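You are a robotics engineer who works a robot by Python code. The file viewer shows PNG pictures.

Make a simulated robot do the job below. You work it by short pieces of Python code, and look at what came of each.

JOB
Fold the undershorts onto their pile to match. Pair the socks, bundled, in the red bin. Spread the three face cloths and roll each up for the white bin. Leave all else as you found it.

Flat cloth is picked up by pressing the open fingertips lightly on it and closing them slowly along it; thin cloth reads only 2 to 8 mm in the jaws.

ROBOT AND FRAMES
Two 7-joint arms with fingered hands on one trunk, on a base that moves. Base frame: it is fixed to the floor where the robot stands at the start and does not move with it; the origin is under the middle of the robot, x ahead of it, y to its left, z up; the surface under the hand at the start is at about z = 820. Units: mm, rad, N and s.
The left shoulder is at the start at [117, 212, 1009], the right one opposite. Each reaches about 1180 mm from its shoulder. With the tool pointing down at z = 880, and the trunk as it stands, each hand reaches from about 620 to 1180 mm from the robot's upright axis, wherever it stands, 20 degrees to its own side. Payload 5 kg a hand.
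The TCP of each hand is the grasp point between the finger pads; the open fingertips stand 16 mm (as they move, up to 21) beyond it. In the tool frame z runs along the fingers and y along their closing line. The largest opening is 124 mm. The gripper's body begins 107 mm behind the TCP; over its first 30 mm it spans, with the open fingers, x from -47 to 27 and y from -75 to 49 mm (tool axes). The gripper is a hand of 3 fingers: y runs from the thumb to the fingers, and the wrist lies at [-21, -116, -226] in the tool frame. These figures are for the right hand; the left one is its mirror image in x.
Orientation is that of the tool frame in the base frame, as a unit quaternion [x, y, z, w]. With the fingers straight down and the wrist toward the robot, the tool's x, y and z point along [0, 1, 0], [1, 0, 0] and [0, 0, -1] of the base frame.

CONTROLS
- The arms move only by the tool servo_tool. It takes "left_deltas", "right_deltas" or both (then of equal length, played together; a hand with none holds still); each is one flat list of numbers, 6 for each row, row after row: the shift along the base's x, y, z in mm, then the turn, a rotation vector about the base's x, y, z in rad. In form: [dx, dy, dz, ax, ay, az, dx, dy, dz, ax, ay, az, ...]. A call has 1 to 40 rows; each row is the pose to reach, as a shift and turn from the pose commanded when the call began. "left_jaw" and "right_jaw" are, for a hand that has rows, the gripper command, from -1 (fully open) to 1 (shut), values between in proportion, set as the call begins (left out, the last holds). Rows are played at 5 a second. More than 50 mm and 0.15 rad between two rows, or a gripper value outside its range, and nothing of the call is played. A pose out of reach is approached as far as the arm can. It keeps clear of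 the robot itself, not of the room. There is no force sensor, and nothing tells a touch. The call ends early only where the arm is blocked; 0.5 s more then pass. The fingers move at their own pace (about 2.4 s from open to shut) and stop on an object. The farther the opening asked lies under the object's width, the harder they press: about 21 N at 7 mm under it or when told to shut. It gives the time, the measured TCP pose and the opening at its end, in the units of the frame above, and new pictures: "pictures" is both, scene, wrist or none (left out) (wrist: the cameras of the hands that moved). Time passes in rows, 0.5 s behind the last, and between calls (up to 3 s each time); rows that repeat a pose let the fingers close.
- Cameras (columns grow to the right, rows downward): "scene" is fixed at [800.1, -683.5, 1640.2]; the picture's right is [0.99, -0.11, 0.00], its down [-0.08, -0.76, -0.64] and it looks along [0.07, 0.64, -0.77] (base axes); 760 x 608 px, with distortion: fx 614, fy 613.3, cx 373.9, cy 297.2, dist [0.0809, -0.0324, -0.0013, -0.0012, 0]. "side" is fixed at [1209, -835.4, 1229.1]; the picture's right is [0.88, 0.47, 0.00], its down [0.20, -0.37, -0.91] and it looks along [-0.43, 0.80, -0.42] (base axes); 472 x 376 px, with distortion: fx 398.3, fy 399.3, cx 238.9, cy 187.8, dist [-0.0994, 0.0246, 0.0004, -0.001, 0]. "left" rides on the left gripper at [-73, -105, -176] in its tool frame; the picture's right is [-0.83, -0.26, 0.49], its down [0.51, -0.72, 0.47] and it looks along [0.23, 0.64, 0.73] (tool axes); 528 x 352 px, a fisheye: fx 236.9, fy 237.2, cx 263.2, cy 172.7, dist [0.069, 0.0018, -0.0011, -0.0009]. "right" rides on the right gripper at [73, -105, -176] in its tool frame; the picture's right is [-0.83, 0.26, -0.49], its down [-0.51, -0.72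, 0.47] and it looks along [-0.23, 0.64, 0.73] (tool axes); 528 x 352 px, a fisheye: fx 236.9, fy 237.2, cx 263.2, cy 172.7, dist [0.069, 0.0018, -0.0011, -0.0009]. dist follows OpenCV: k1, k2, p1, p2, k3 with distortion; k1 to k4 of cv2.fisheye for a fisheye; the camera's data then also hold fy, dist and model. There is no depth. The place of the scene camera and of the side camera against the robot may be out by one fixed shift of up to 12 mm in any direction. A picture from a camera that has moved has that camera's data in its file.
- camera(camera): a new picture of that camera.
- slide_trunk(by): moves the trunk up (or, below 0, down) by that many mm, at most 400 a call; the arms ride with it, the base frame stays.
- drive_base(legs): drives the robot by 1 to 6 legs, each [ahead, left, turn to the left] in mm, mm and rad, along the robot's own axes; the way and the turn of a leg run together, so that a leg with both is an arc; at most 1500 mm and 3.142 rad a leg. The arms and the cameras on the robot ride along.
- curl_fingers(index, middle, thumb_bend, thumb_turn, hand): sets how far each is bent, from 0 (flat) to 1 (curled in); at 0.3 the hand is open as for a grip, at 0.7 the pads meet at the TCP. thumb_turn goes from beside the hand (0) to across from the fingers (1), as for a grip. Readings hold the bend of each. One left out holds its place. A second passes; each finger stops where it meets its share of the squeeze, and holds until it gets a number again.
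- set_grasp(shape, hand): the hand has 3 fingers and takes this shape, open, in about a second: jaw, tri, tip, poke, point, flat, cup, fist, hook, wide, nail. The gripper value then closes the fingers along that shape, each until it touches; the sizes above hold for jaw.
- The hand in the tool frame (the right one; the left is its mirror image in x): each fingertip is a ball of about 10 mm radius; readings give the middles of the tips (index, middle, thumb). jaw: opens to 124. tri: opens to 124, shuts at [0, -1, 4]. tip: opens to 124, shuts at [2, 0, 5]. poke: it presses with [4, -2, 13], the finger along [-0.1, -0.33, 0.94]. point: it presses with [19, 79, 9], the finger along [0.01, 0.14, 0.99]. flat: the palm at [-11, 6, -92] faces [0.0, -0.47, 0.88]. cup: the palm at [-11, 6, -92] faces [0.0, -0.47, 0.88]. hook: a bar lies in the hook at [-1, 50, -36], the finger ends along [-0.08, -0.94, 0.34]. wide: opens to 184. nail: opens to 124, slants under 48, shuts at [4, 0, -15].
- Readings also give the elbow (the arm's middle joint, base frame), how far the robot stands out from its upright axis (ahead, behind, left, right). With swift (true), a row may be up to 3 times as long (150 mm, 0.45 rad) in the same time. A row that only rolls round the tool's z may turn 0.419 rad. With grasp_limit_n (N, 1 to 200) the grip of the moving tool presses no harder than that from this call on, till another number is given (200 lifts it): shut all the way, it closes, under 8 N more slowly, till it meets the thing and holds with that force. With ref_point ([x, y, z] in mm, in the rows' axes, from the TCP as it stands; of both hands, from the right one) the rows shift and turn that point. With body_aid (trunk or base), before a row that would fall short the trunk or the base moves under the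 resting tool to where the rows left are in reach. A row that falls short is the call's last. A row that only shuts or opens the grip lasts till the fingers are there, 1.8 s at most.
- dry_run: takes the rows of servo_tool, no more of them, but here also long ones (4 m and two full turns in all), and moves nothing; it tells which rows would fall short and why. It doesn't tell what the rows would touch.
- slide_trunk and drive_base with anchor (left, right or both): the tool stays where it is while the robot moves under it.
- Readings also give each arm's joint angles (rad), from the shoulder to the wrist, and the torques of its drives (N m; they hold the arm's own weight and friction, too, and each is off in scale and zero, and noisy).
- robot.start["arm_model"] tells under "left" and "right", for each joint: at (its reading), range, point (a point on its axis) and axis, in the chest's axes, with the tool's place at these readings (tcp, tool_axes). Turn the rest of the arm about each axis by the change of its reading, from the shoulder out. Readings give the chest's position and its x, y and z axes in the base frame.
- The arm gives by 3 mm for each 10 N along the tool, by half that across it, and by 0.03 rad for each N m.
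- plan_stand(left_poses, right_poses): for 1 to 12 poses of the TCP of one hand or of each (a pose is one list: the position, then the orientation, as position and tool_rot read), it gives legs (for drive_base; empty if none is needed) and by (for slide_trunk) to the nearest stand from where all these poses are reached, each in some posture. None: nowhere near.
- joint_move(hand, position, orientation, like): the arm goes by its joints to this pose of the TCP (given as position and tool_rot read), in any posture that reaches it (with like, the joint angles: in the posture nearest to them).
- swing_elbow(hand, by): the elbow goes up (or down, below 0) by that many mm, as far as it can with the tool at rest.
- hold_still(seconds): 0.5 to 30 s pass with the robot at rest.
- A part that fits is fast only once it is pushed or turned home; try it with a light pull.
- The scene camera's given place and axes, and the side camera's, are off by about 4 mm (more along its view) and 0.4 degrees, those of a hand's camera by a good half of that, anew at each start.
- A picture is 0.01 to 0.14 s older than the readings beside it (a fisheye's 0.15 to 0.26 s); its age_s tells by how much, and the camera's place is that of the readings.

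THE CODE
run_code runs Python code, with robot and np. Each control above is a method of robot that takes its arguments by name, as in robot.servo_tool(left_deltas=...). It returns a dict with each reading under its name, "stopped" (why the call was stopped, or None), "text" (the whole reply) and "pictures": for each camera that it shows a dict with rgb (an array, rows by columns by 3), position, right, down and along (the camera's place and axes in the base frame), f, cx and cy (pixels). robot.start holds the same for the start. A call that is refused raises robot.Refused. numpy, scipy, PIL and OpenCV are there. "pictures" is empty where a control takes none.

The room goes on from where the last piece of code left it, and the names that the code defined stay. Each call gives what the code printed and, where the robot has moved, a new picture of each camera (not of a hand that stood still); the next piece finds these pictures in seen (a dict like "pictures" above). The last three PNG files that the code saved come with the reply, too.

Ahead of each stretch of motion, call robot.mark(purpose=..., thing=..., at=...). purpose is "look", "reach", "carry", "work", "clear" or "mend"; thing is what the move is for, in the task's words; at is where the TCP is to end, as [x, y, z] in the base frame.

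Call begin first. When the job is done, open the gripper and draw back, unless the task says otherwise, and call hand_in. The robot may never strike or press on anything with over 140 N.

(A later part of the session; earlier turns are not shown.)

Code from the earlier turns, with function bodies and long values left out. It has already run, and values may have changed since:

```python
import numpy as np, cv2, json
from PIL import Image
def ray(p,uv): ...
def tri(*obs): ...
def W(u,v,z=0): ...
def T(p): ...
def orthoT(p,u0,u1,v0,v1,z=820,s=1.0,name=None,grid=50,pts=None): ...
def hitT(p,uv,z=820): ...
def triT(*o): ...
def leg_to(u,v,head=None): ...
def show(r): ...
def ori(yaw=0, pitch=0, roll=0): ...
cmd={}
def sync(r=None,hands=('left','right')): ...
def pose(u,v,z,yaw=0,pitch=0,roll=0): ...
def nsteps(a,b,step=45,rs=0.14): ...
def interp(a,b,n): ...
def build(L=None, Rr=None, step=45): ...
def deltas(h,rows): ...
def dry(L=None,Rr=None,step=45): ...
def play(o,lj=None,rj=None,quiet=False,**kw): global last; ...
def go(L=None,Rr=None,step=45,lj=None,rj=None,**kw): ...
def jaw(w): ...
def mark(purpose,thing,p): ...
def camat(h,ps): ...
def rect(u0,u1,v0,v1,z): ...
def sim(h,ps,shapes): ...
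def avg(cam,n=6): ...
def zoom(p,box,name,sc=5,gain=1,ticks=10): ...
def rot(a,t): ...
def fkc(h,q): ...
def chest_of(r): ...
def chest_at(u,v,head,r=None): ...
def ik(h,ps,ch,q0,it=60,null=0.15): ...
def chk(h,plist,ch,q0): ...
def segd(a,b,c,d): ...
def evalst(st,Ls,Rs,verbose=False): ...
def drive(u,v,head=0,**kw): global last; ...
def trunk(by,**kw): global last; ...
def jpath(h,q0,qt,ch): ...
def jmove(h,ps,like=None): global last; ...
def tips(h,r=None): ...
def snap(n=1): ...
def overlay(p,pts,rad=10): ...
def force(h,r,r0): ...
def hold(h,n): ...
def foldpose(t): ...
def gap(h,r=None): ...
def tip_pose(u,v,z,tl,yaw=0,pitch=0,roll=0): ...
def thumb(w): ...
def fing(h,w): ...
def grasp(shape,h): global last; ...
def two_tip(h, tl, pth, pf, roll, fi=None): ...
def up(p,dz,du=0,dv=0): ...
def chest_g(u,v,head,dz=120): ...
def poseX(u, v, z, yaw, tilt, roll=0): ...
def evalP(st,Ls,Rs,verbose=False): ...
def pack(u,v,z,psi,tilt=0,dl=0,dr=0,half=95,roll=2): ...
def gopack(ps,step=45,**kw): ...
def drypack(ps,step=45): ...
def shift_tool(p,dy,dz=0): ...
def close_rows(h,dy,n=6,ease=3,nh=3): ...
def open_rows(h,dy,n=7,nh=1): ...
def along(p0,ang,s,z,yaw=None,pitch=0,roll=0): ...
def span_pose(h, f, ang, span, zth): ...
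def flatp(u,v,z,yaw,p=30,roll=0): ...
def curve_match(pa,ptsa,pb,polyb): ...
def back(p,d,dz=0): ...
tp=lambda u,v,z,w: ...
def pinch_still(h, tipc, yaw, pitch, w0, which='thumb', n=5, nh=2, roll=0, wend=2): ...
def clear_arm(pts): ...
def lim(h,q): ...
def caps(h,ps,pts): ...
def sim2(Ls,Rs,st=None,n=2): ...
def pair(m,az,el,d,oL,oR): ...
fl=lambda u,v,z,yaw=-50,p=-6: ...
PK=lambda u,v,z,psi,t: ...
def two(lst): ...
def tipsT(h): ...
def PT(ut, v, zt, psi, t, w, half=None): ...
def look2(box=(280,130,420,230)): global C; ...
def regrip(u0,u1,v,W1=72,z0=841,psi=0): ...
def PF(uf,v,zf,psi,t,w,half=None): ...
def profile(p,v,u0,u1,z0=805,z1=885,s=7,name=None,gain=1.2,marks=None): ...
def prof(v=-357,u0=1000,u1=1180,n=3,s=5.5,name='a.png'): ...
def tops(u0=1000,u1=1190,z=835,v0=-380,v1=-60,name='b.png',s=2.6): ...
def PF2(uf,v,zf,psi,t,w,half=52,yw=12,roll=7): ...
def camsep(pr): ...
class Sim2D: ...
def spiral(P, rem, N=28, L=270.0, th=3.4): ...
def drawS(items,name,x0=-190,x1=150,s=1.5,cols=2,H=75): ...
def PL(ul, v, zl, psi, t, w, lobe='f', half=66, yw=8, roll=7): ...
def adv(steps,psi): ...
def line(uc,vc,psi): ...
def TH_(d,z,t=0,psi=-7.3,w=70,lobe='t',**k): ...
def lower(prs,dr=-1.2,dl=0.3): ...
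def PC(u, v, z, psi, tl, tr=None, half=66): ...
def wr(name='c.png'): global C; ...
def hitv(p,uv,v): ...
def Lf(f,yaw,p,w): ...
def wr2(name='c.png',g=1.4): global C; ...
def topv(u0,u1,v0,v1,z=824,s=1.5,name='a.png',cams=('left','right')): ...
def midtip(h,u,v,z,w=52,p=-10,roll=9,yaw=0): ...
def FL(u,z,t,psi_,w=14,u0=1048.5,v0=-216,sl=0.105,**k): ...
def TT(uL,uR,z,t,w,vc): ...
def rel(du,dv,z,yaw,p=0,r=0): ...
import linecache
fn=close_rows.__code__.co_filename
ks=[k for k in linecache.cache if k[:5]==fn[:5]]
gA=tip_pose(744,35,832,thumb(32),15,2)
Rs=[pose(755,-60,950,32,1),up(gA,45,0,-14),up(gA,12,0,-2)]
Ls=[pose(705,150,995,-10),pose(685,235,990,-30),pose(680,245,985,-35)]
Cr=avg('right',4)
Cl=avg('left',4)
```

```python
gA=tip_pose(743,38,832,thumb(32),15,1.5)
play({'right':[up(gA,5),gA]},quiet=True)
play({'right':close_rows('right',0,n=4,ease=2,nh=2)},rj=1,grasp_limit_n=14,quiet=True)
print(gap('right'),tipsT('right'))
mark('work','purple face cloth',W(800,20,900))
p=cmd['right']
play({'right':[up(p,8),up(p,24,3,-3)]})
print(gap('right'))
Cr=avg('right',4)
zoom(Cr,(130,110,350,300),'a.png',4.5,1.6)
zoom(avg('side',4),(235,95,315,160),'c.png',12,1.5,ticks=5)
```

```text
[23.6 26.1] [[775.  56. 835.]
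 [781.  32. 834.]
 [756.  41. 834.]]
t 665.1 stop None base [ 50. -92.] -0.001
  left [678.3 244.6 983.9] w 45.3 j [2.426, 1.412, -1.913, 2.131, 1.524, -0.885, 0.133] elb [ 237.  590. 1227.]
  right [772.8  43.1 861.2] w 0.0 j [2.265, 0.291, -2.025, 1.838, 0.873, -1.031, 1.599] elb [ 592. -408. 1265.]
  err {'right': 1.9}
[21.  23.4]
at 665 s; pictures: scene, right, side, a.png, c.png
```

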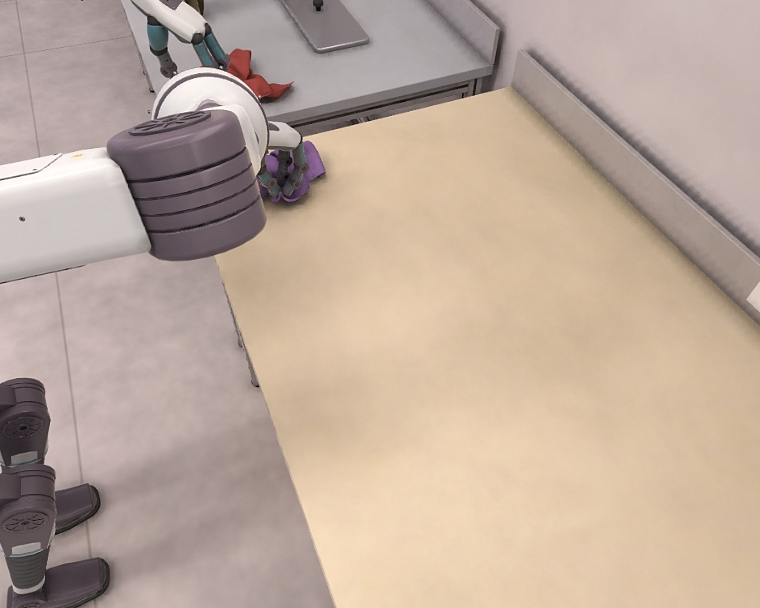

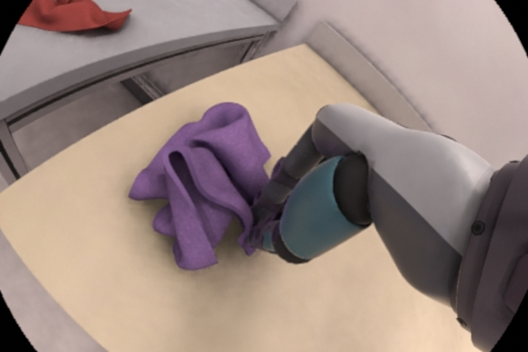

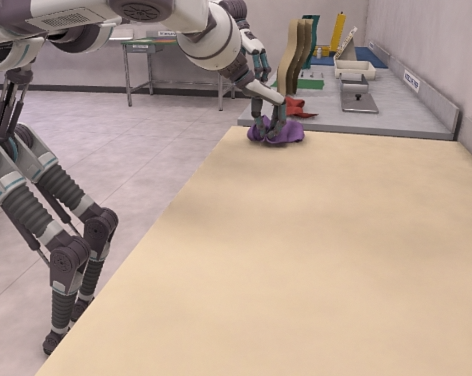

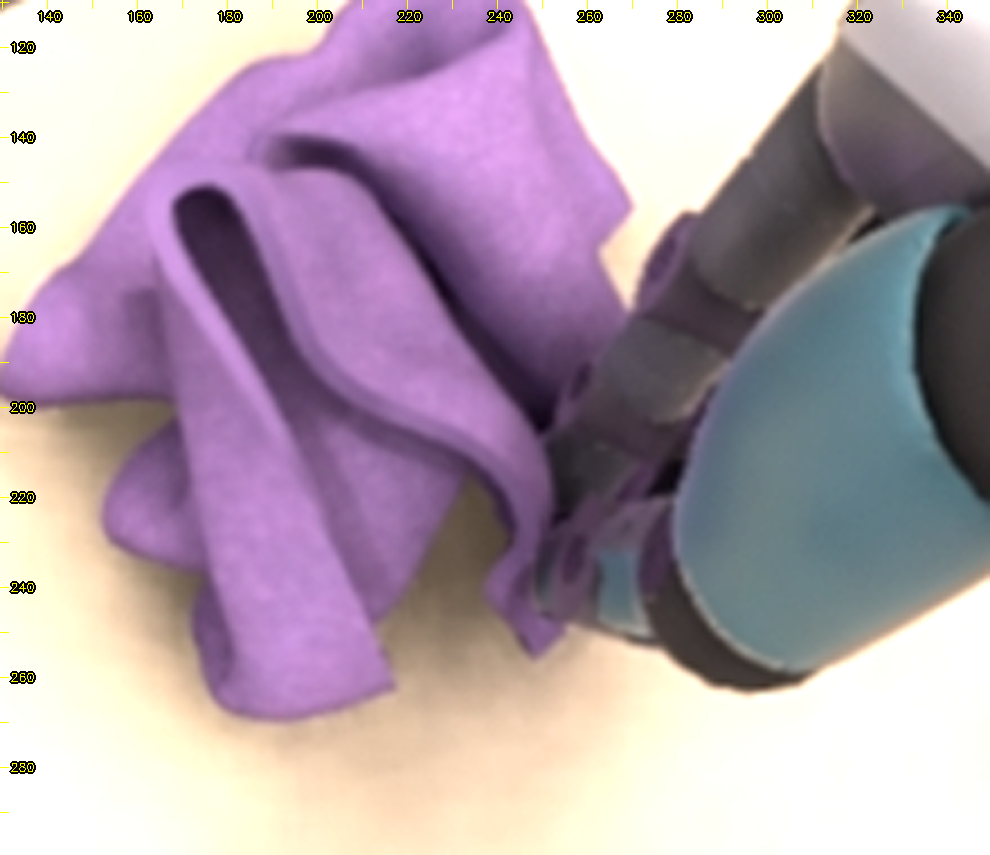

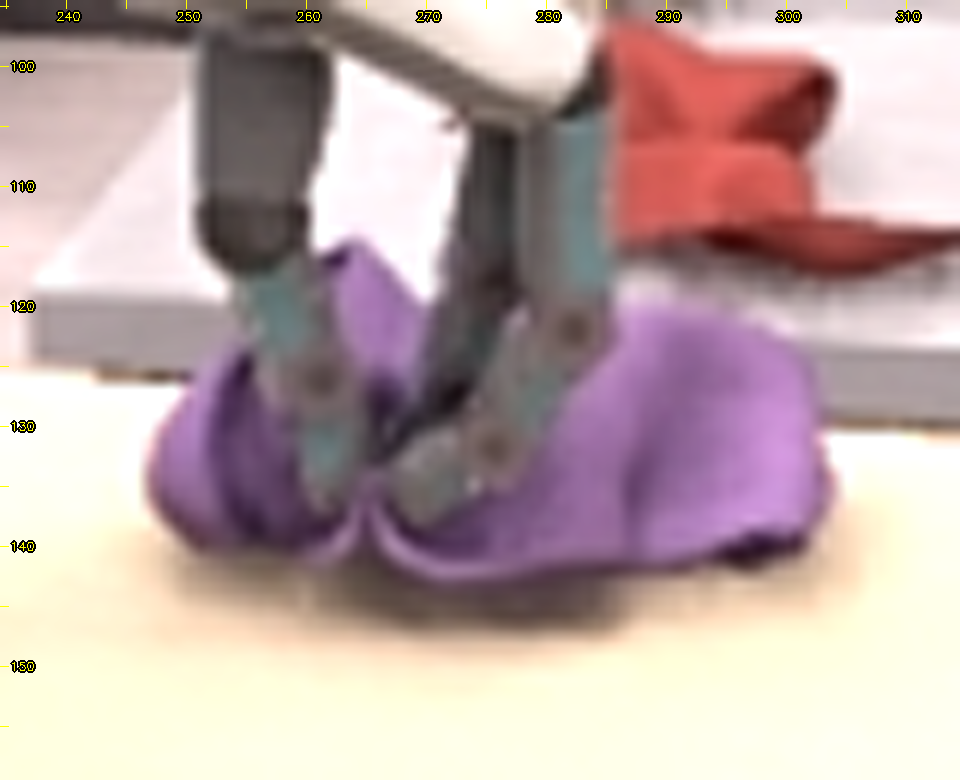

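```python
Rs=[pose(805,35,905,35,0,-2),pose(870,20,950,65,0,-6)]
Ls=[pose(675,200,975,-33),pose(675,140,955,-30)]
sim2(Ls,Rs,n=3)
mark('work','purple face cloth',Rs[-1])
go(Ls,Rs,step=30,lj=jaw(36))
print(gap('right'))
Cr=avg('right',4); Cl=avg('left',4); Sd=avg('side',4); Ss=avg('scene',4)
zoom(Cr,(100,130,330,340),'a.png',4.5,1.6)
zoom(Cl,(220,90,450,300),'b.png',4.5,1.6)
zoom(Sd,(230,80,330,160),'c.png',10,1.5,ticks=5)
```

```text
L e0 lim0.32 elb[ 266.  583. 1178.] clr316 | R e0 lim0.76 elb[ 578. -463. 1131.] clr231 | self 97 dist 221
L e0 lim0.27 elb[ 312.  563. 1145.] clr291 | R e0 lim0.80 elb[ 579. -452. 1120.] clr229 | self 127 dist 229
t 667.7 stop None base [ 50. -92.] -0.001
  left [675.9 140.  953.2] w 37.5 j [2.351, 1.236, -1.918, 2.246, 1.206, -0.883, 0.627] elb [ 321.  564. 1239.]
  right [870.2  21.  948.6] w 0.0 j [2.311, 0.365, -1.948, 1.503, 1.731, -0.641, -0.063] elb [ 583. -442. 1288.]
  err {'left': 2.0, 'right': 1.7}
[21.1 24.1]
at 668 s; pictures: scene, right, left, side, a.png, b.png, c.png
```

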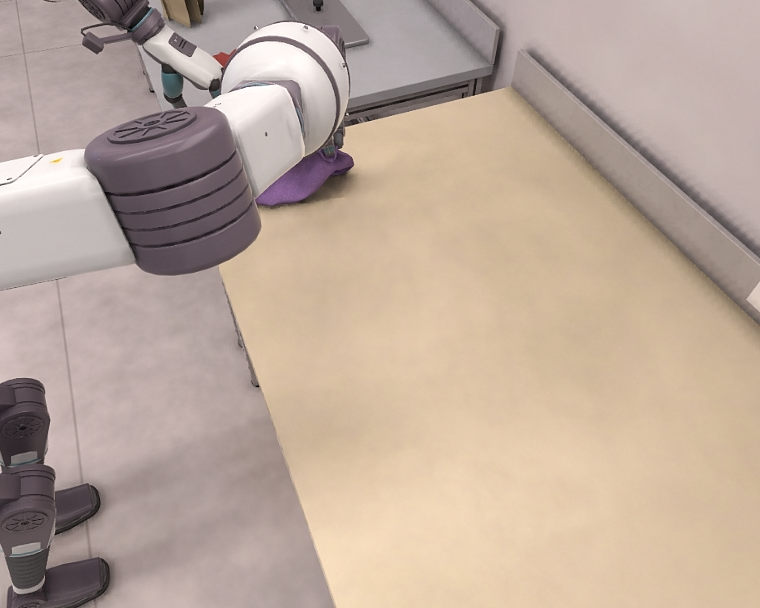

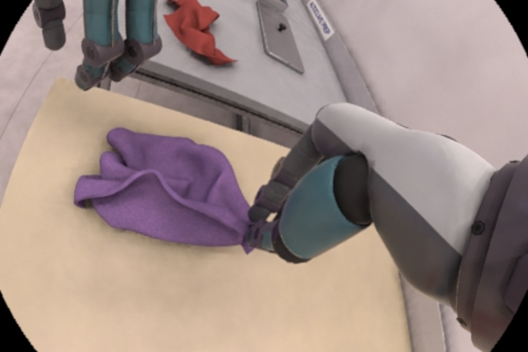

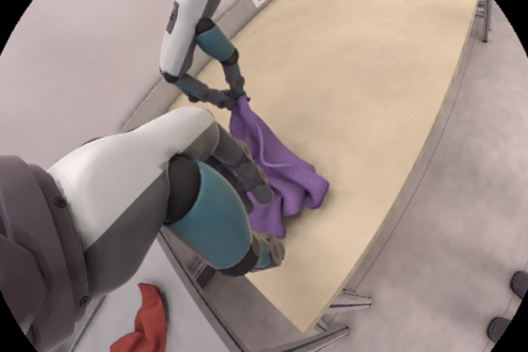

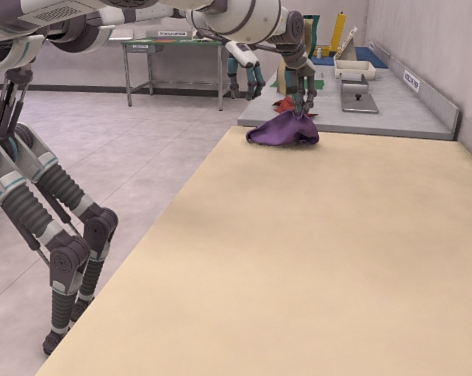

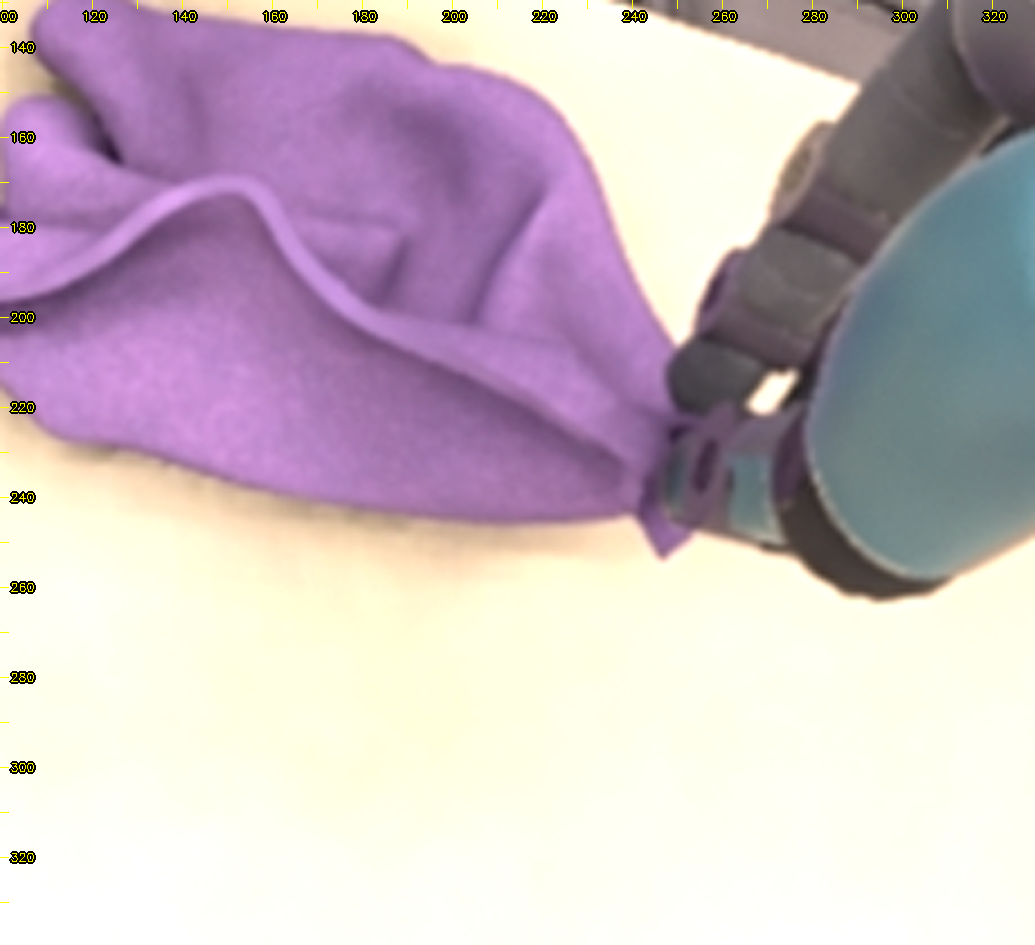

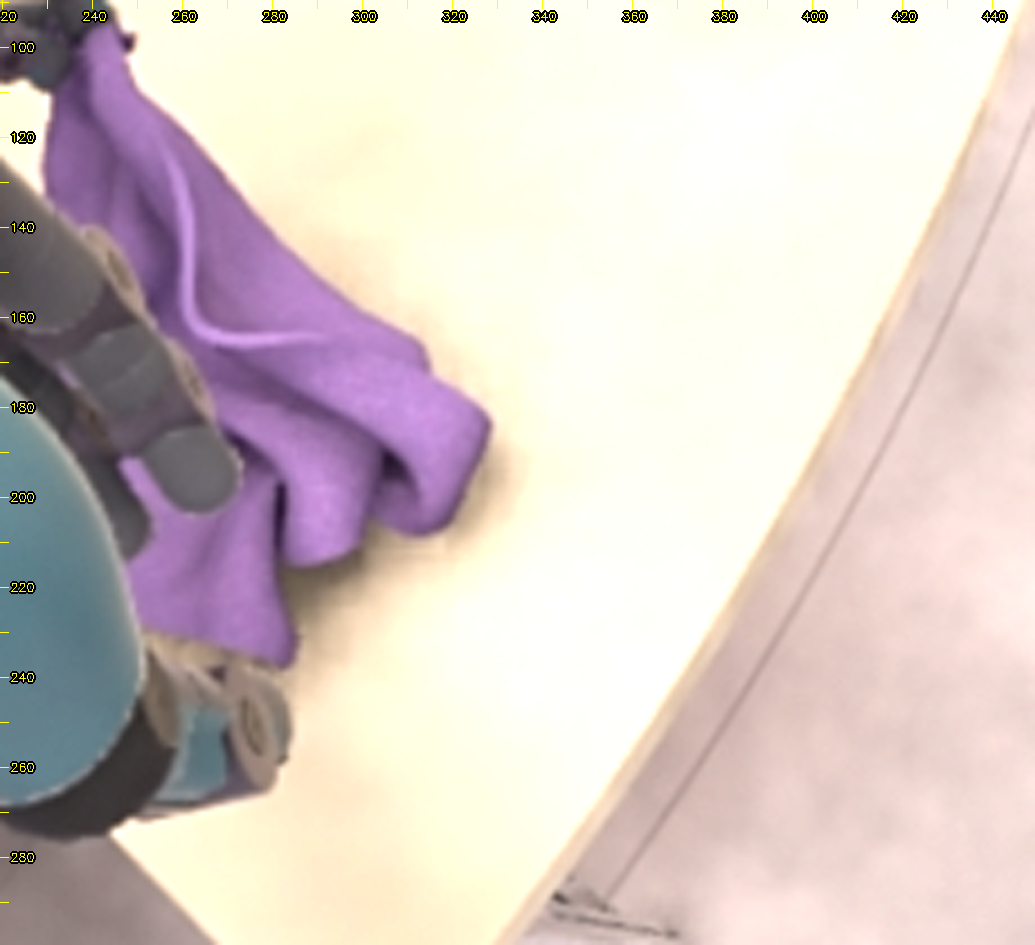

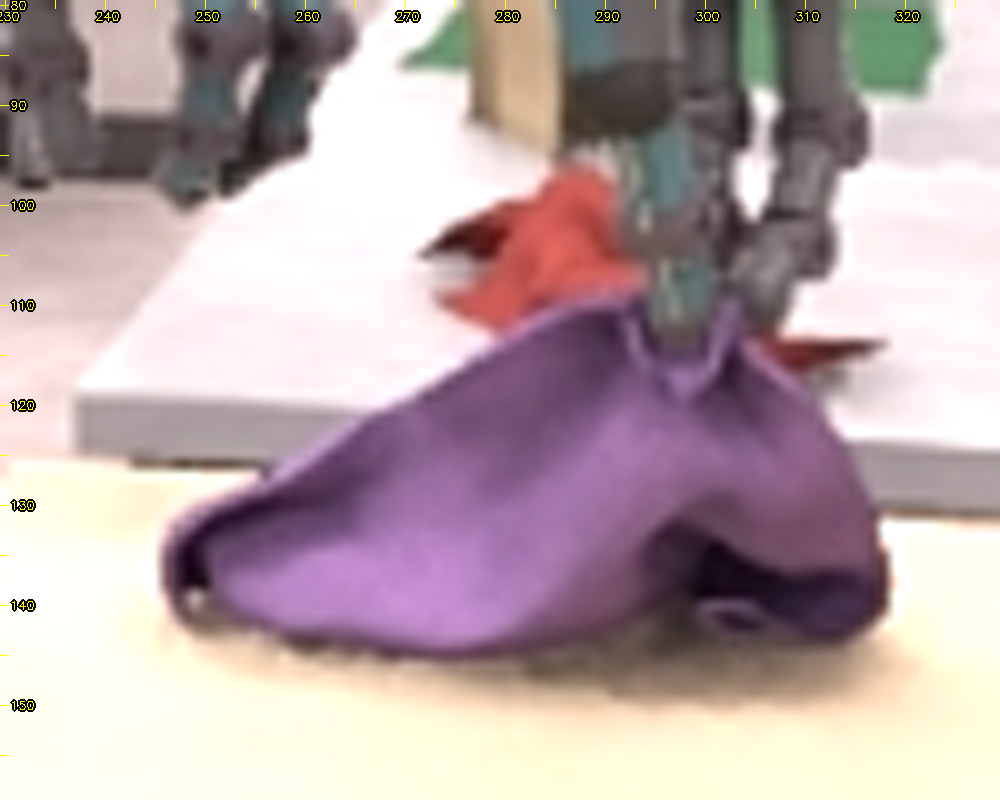

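```python
Cr=avg('right',8); Cl=avg('left',8); Sd=avg('side',8)
zoom(Cr,(65,135,175,240),'a.png',9,1.6,ticks=5)
zoom(Cl,(255,140,345,240),'b.png',9,1.6,ticks=5)
zoom(Sd,(240,112,285,150),'c.png',20,1.7,ticks=5)
print(T(Cl['position']).round(0),T(Cr['position']).round(0))
```

```text
[ 546.  129. 1131.] [ 742.  -37. 1116.]
at 668 s; pictures: a.png, b.png, c.png
```

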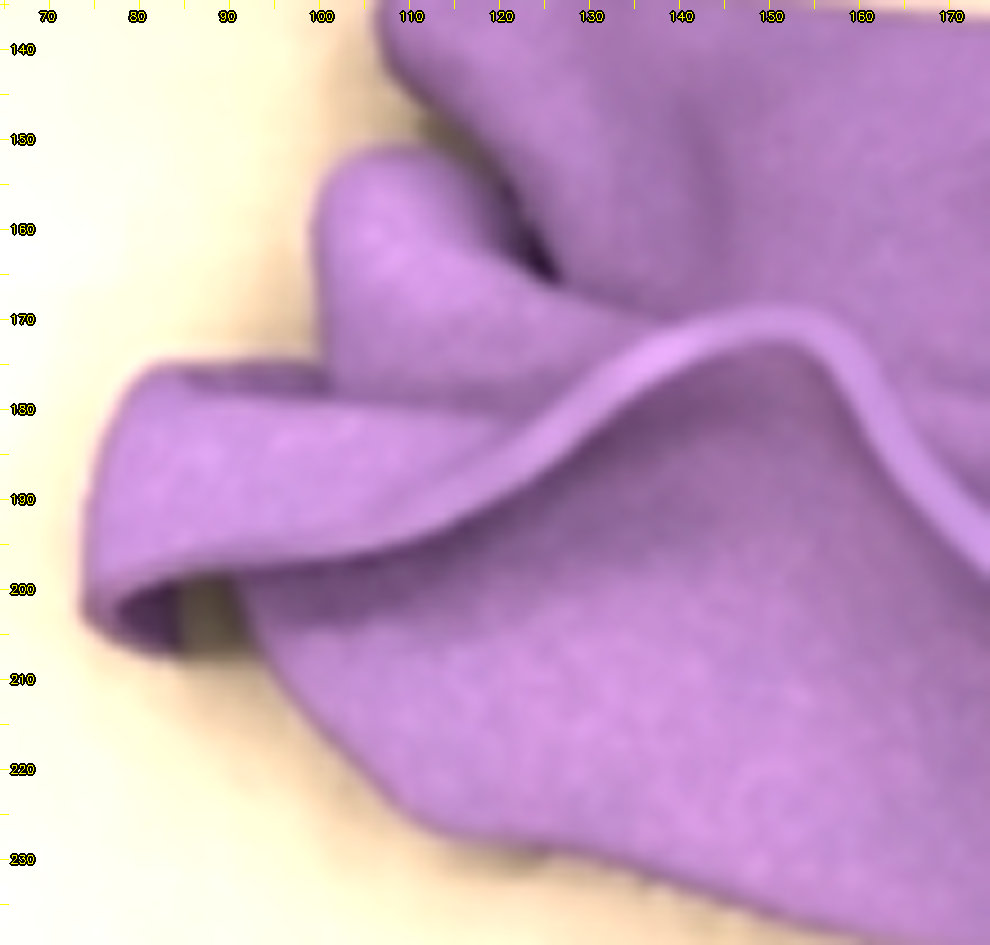

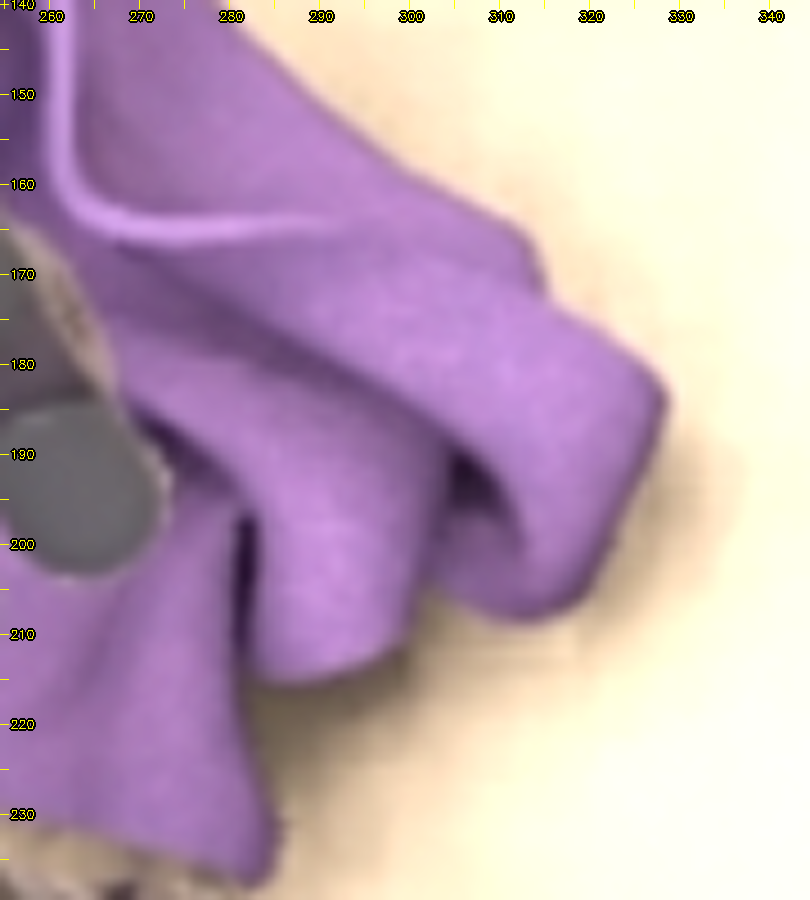

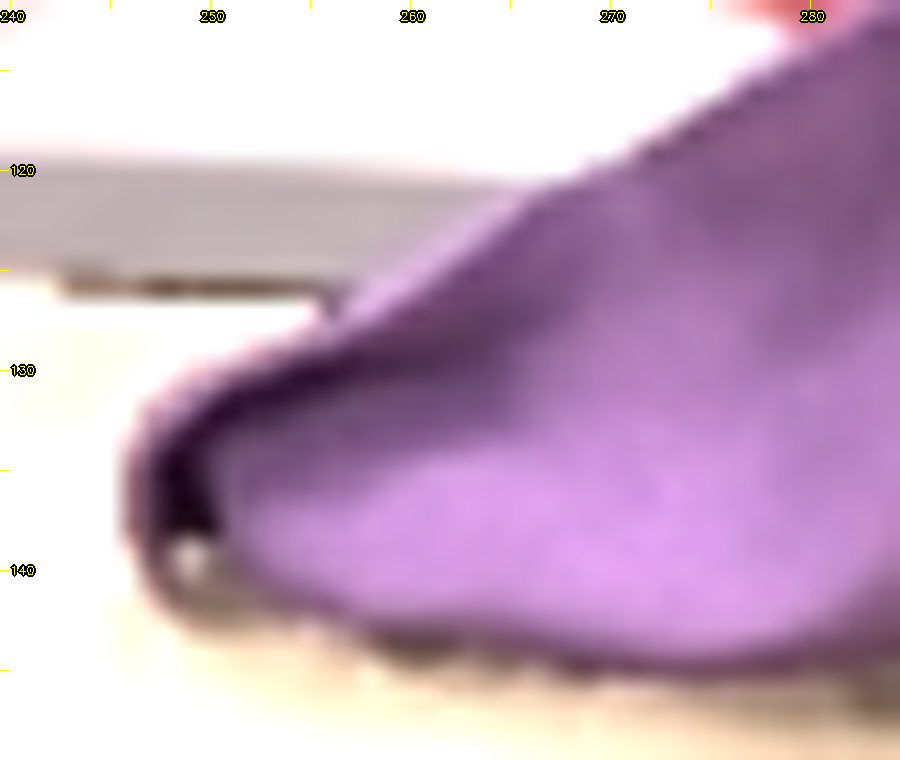

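```python
print('edge2 R-L'); curve_match(Cr,[(150,170.5),(140,173),(130,180),(120,188),(110,193.5),(100,195.5),(90,196),(82,197),(75.5,201)],Cl,[(261,150),(262,161),(266,164),(275,165),(290,164),(303,167),(315,173),(324,179),(328.5,184)])
print('edge2 R-side'); curve_match(Cr,[(150,170.5),(130,180),(120,188),(110,193.5),(100,195.5),(90,196),(82,197),(75.5,201),(78,205),(84,207)],Sd,[(278,115),(270,120),(264,123.5),(257,128),(251,130),(247.5,133),(246.5,137),(247.5,141),(250,142)])
print('B tip',hitT(Cr,(84.5,207),825), hitT(Cr,(84.5,199),825))
print('band left rim'); curve_match(Cl,[(300,185),(306,189),(311,195),(313,202),(313,208)],Cr,[(122,180),(100,178.5),(88,177.5),(83,176),(79,177)])
print('dome ground',[hitT(Cr,p,828) for p in [(90,199),(95,208),(103,218),(112,227),(130,229),(150,235)]])
print('dome/left', hitT(Cl,(313,166),830),hitT(Cl,(315,172),830))
```

```text
edge2 R-L
(150, 170.5) [773.  79. 891.] 0.0
(140, 173) [763.  75. 889.] 0.2
(130, 180) [755.  67. 884.] 0.2
(120, 188) [747.  59. 878.] 0.4
(110, 193.5) [737.  54. 870.] 0.2
(100, 195.5) [728.  52. 866.] 0.2
(90, 196) [717.  51. 862.] 0.2
(82, 197) [709.  50. 855.] 0.2
(75.5, 201) [700.  50. 839.] 0.6
edge2 R-side
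(150, 170.5) [773.  77. 894.] 0.6
(130, 180) [755.  67. 884.] 0.0
(120, 188) [746.  59. 880.] 0.0
(110, 193.5) [737.  53. 874.] 0.4
(100, 195.5) [728.  51. 869.] 0.4
(90, 196) [718.  50. 865.] 0.4
(82, 197) [709.  49. 859.] 0.0
(75.5, 201) [701.  48. 846.] 0.0
(78, 205) [706.  40. 858.] 0.0
(84, 207) [709.  49. 825.] 0.0
B tip [709.8  49.2 825. ] [708.   58.6 825. ]
band left rim
(300, 185) [728.  75. 856.] 0.2
(306, 189) [718.  75. 853.] 0.2
(311, 195) [711.  77. 845.] 0.2
(313, 202) [709.  83. 833.] 0.2
(313, 208) [710.  88. 820.] 0.2
dome ground [array([714.6,  58.9, 828. ]), array([722.3,  49.3, 828. ]), array([733.2,  39.3, 828. ]), array([744.8,  30.5, 828. ]), array([765.7,  31.1, 828. ]), array([790. ,  26.8, 828. ])]
dome/left [745.9  33.1 830. ] [736.6  40.5 830. ]
at 668 s; pictures: none, as the robot has not moved
```

```python
Rs=[pose(955,10,985,75,0,-10)]
Ls=[pose(705,135,950,-45)]
sim2(Ls,Rs,n=3)
mark('work','purple face cloth',Rs[-1])
go(Ls,Rs,step=22)
print(gap('right'))
Cr=avg('right',6); Cl=avg('left',6); Sd=avg('side',6)
zoom(Cr,(60,130,290,320),'a.png',4.5,1.6)
zoom(Cl,(190,80,390,270),'b.png',4.5,1.6)
zoom(Sd,(245,85,345,160),'c.png',10,1.5,ticks=5)
```

```text
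L e0 lim0.41 elb[ 335.  555. 1159.] clr282 | R e0 lim0.70 elb[ 596. -407. 1153.] clr261 | self 171 dist 282
t 670.0 stop None base [ 50. -92.] -0.001
  left [704.6 136.  947.7] w 37.5 j [2.349, 1.182, -1.934, 2.103, 1.491, -0.775, 0.166] elb [ 341.  552. 1244.]
  right [955.5  10.8 984.3] w 0.0 j [2.222, 0.297, -1.78, 1.187, 1.929, -0.813, -0.576] elb [ 596. -405. 1252.]
  err {'left': 2.5, 'right': 1.2}
[21.1 24.1]
at 670 s; pictures: scene, right, left, side, a.png, b.png, c.png
```

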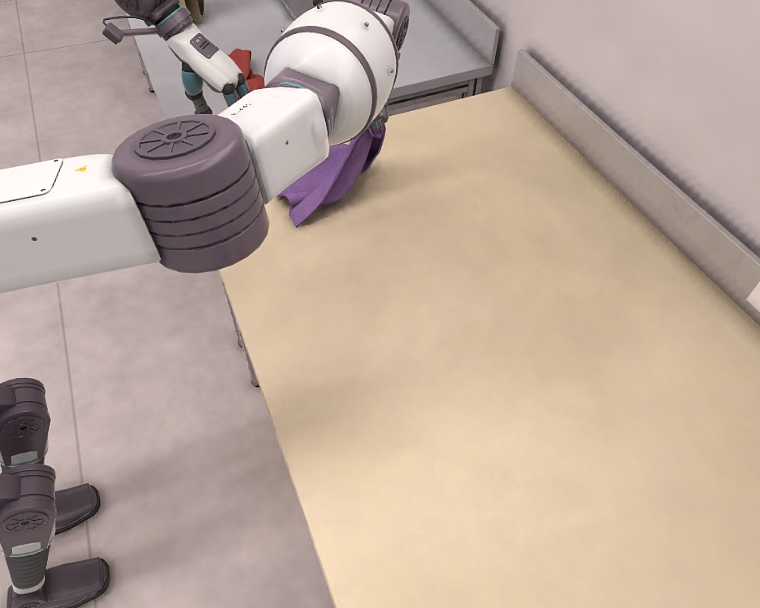

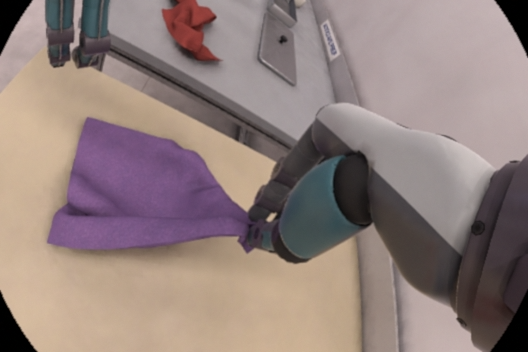

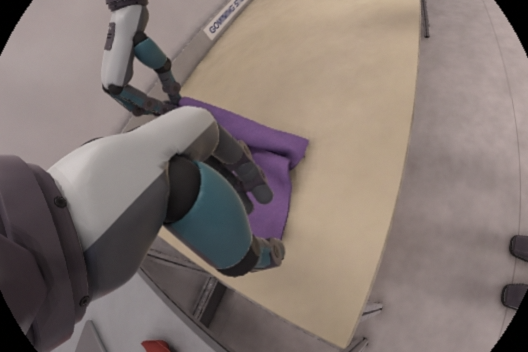

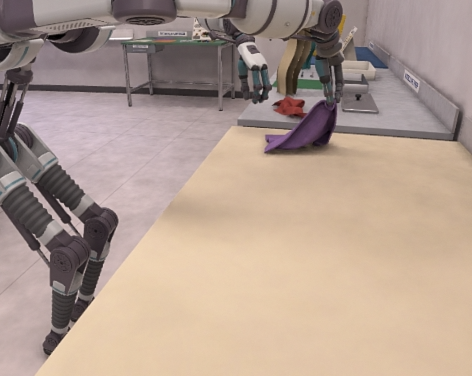

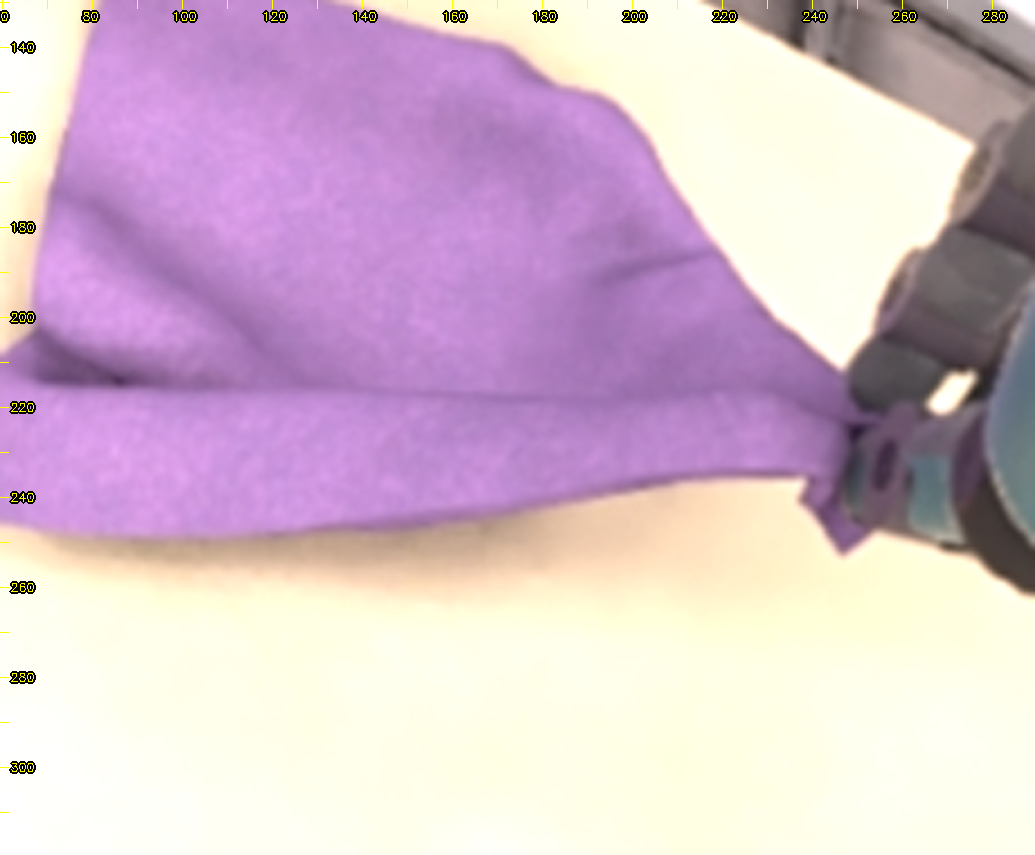

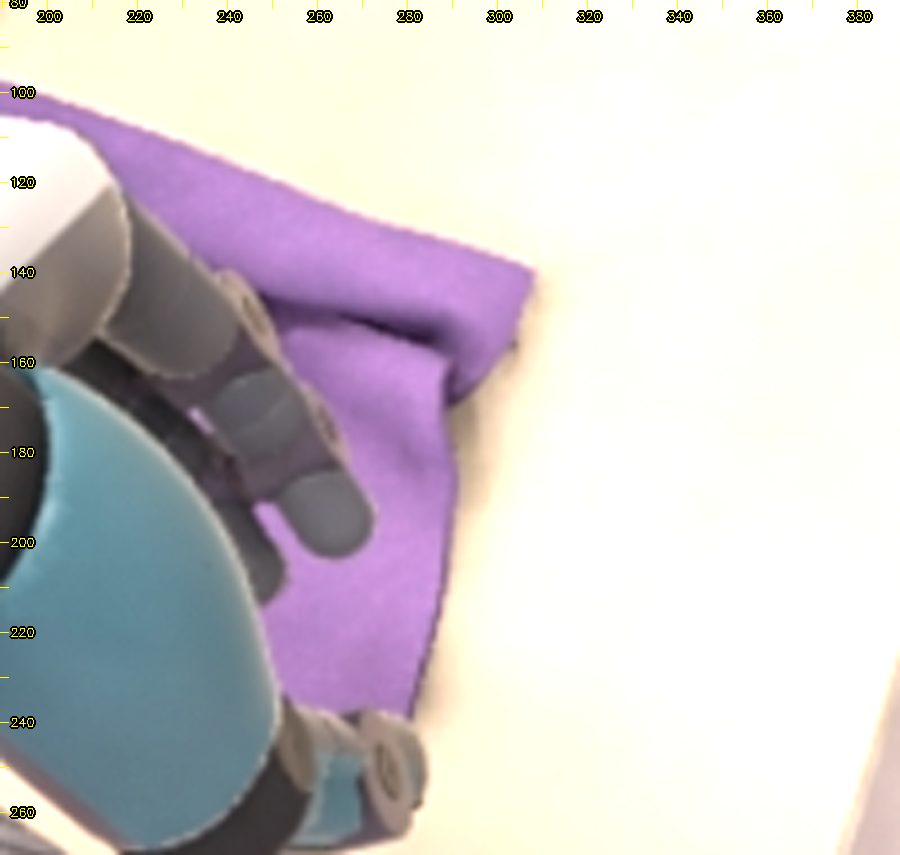

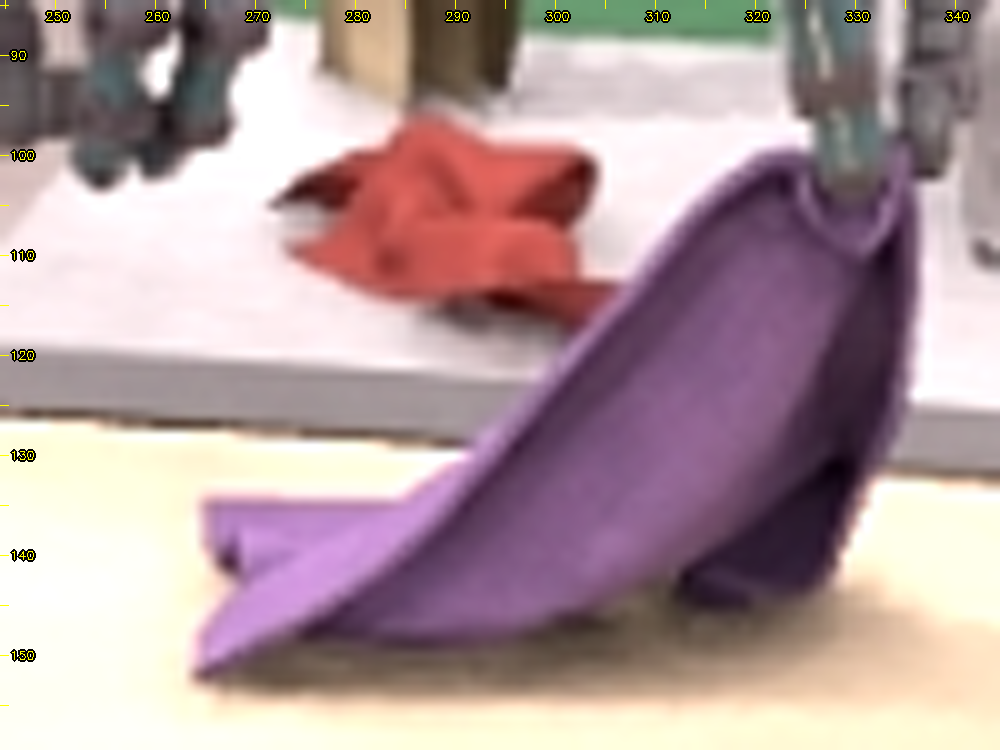

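```python
Ss=avg('scene',6)
zoom(Cr,(40,105,170,260),'a.png',6,1.6,ticks=5)
zoom(Ss,(270,130,390,235),'b.png',8,1.5,ticks=5)
print('B',triT((Cr,(48,243.5)),(Cl,(308,139.5))),triT((Cr,(48,243.5)),(Sd,(263.7,152))),hitT(Cr,(48,243.5),825),hitT(Cl,(308,139.5),825))
print('edge2'); curve_match(Cr,[(60,246),(75,248.5),(90,249),(110,248.5),(140,246.5),(180,241)],Cl,[(308,139.5),(290,133.5),(270,128),(250,120),(225,111),(200,101),(190,97)])
curve_match(Cr,[(60,246),(75,248.5),(90,249),(110,248.5),(140,246.5),(180,241)],Sd,[(263.7,152),(270,150),(276,147.5),(284,141),(293,131),(305,117),(315,105)])
print('under fold',[hitT(Sd,p,826) for p in [(277,148),(290,148.5),(302,146.5)]])
print('edge3',[hitT(Cl,p,828) for p in [(305,150),(302,158),(290,169),(290,185),(287,210),(281,238)]],hitT(Cr,(87,117),826))
```

```text
B (array([772.4, -38.4, 822. ]), [1.8, 1.8]) (array([770.3, -40. , 826. ]), [1.6, 1.6]) [771.8 -39.8 825. ] [771.5 -35.  825. ]
edge2
(60, 246) [786. -38. 825.] 0.4
(75, 248.5) [805. -36. 839.] 0.2
(90, 249) [822. -33. 851.] 0.0
(110, 248.5) [842. -28. 871.] 0.2
(140, 246.5) [868. -22. 902.] 0.2
(180, 241) [895. -14. 939.] 0.4
(60, 246) [787. -39. 833.] 0.2
(75, 248.5) [805. -36. 842.] 0.0
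(90, 249) [822. -33. 858.] 0.0
(110, 248.5) [842. -29. 881.] 0.2
(140, 246.5) [866. -23. 913.] 0.6
(180, 241) [893. -15. 948.] 0.4
under fold [array([803.1,   4.3, 826. ]), array([842.4,   8.1, 826. ]), array([877.2,  34.5, 826. ])]
edge3 [array([767.3, -12.3, 828. ]), array([766.8,   3.1, 828. ]), array([780. ,  25.8, 828. ]), array([768.2,  52.4, 828. ]), array([755.9,  91.6, 828. ]), array([746.9, 133.2, 828. ])] [748.4 136.8 826. ]
at 670 s; pictures: a.png, b.png
```

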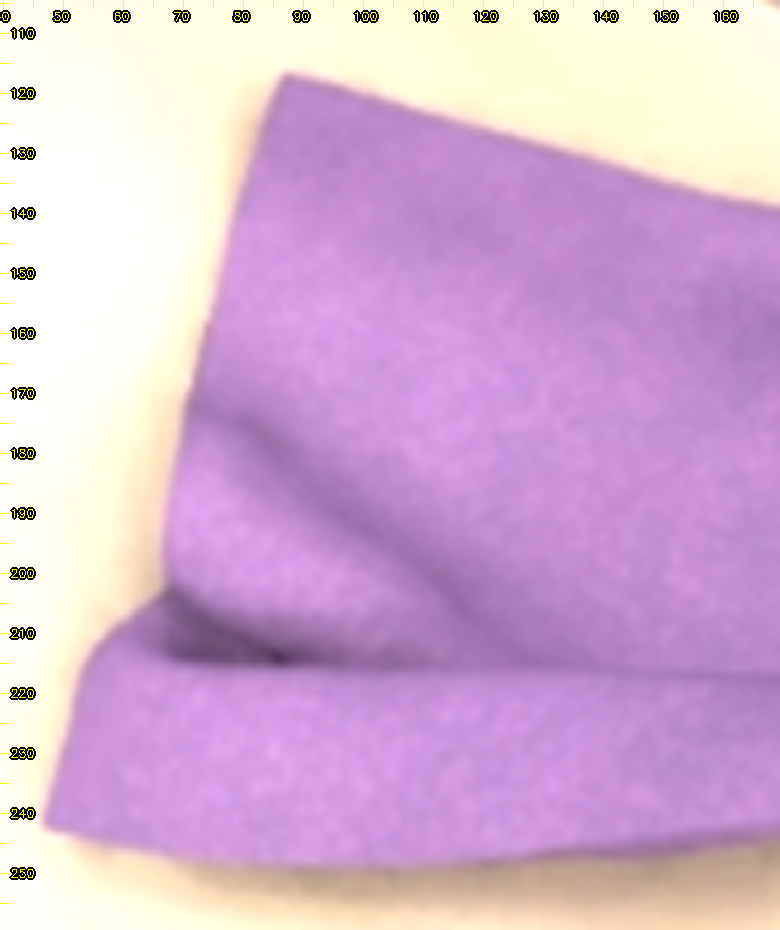

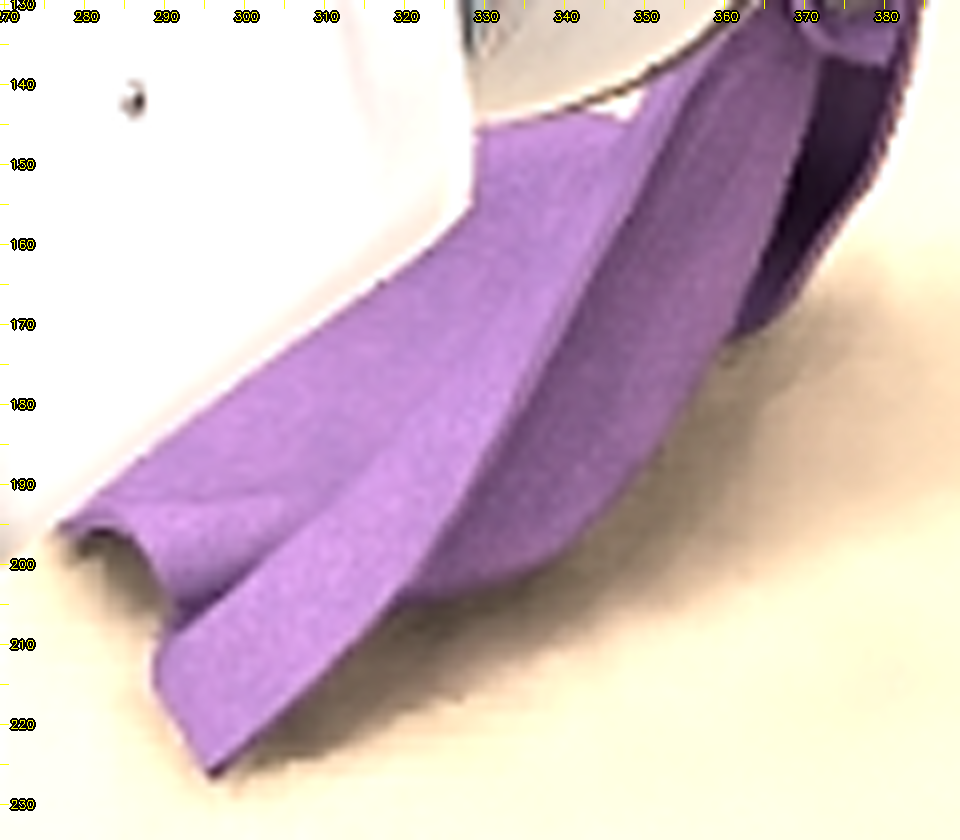

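```python
gB=tip_pose(782,17,833,thumb(25),-80,-1)
print(T(gB[0]).round(1),[T(gB[0]+gB[1].apply(x)).round(1) for x in ([-9,23,4],[16,23,5])])
Ls=[up(gB,62,-12,20),up(gB,26,0,0)]
sim2(Ls+[gB],[cmd['right']]*3,n=3)
mark('reach','purple face cloth',gB)
go(Ls,None,step=[40,20],lj=jaw(25))
Cr=avg('right',4); Cl=avg('left',4); Sd=avg('side',4)
zoom(Cr,(20,130,180,290),'a.png',5,1.6)
zoom(Cl,(190,130,370,300),'b.png',5,1.6)
zoom(Sd,(245,105,325,160),'c.png',10,1.5,ticks=5)
print(tipsT('left'))
```

```text
[786.2  -6.7 836.6] [array([781.3, -30.8, 832.2]), array([805.9, -26.5, 831.2])]
L e0 lim0.78 elb[ 471.  449. 1111.] clr219 | R e0 lim0.70 elb[ 596. -407. 1151.] clr259 | self 86 dist 200
L e0 lim0.83 elb[ 479.  424. 1065.] clr177 | R e0 lim0.68 elb[ 595. -401. 1131.] clr239 | self 90 dist 209
L e0 lim0.84 elb[ 474.  419. 1042.] clr153 | R e0 lim0.68 elb[ 594. -399. 1126.] clr234 | self 91 dist 225
t 672.3 stop None base [ 50. -92.] -0.001
  left [784.4  -6.8 861.3] w 25.8 j [2.101, 0.764, -1.819, 1.688, 1.934, -0.791, -0.67] elb [ 498.  427. 1194.]
  right [954.9  10.6 984.4] w 0.0 j [2.224, 0.298, -1.78, 1.187, 1.929, -0.813, -0.576] elb [ 595. -407. 1253.]
  err {'left': 2.2}
[[780. -29. 856.]
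 [803. -26. 856.]
 [780.  15. 858.]]
at 673 s; pictures: scene, left, side, a.png, b.png, c.png
```

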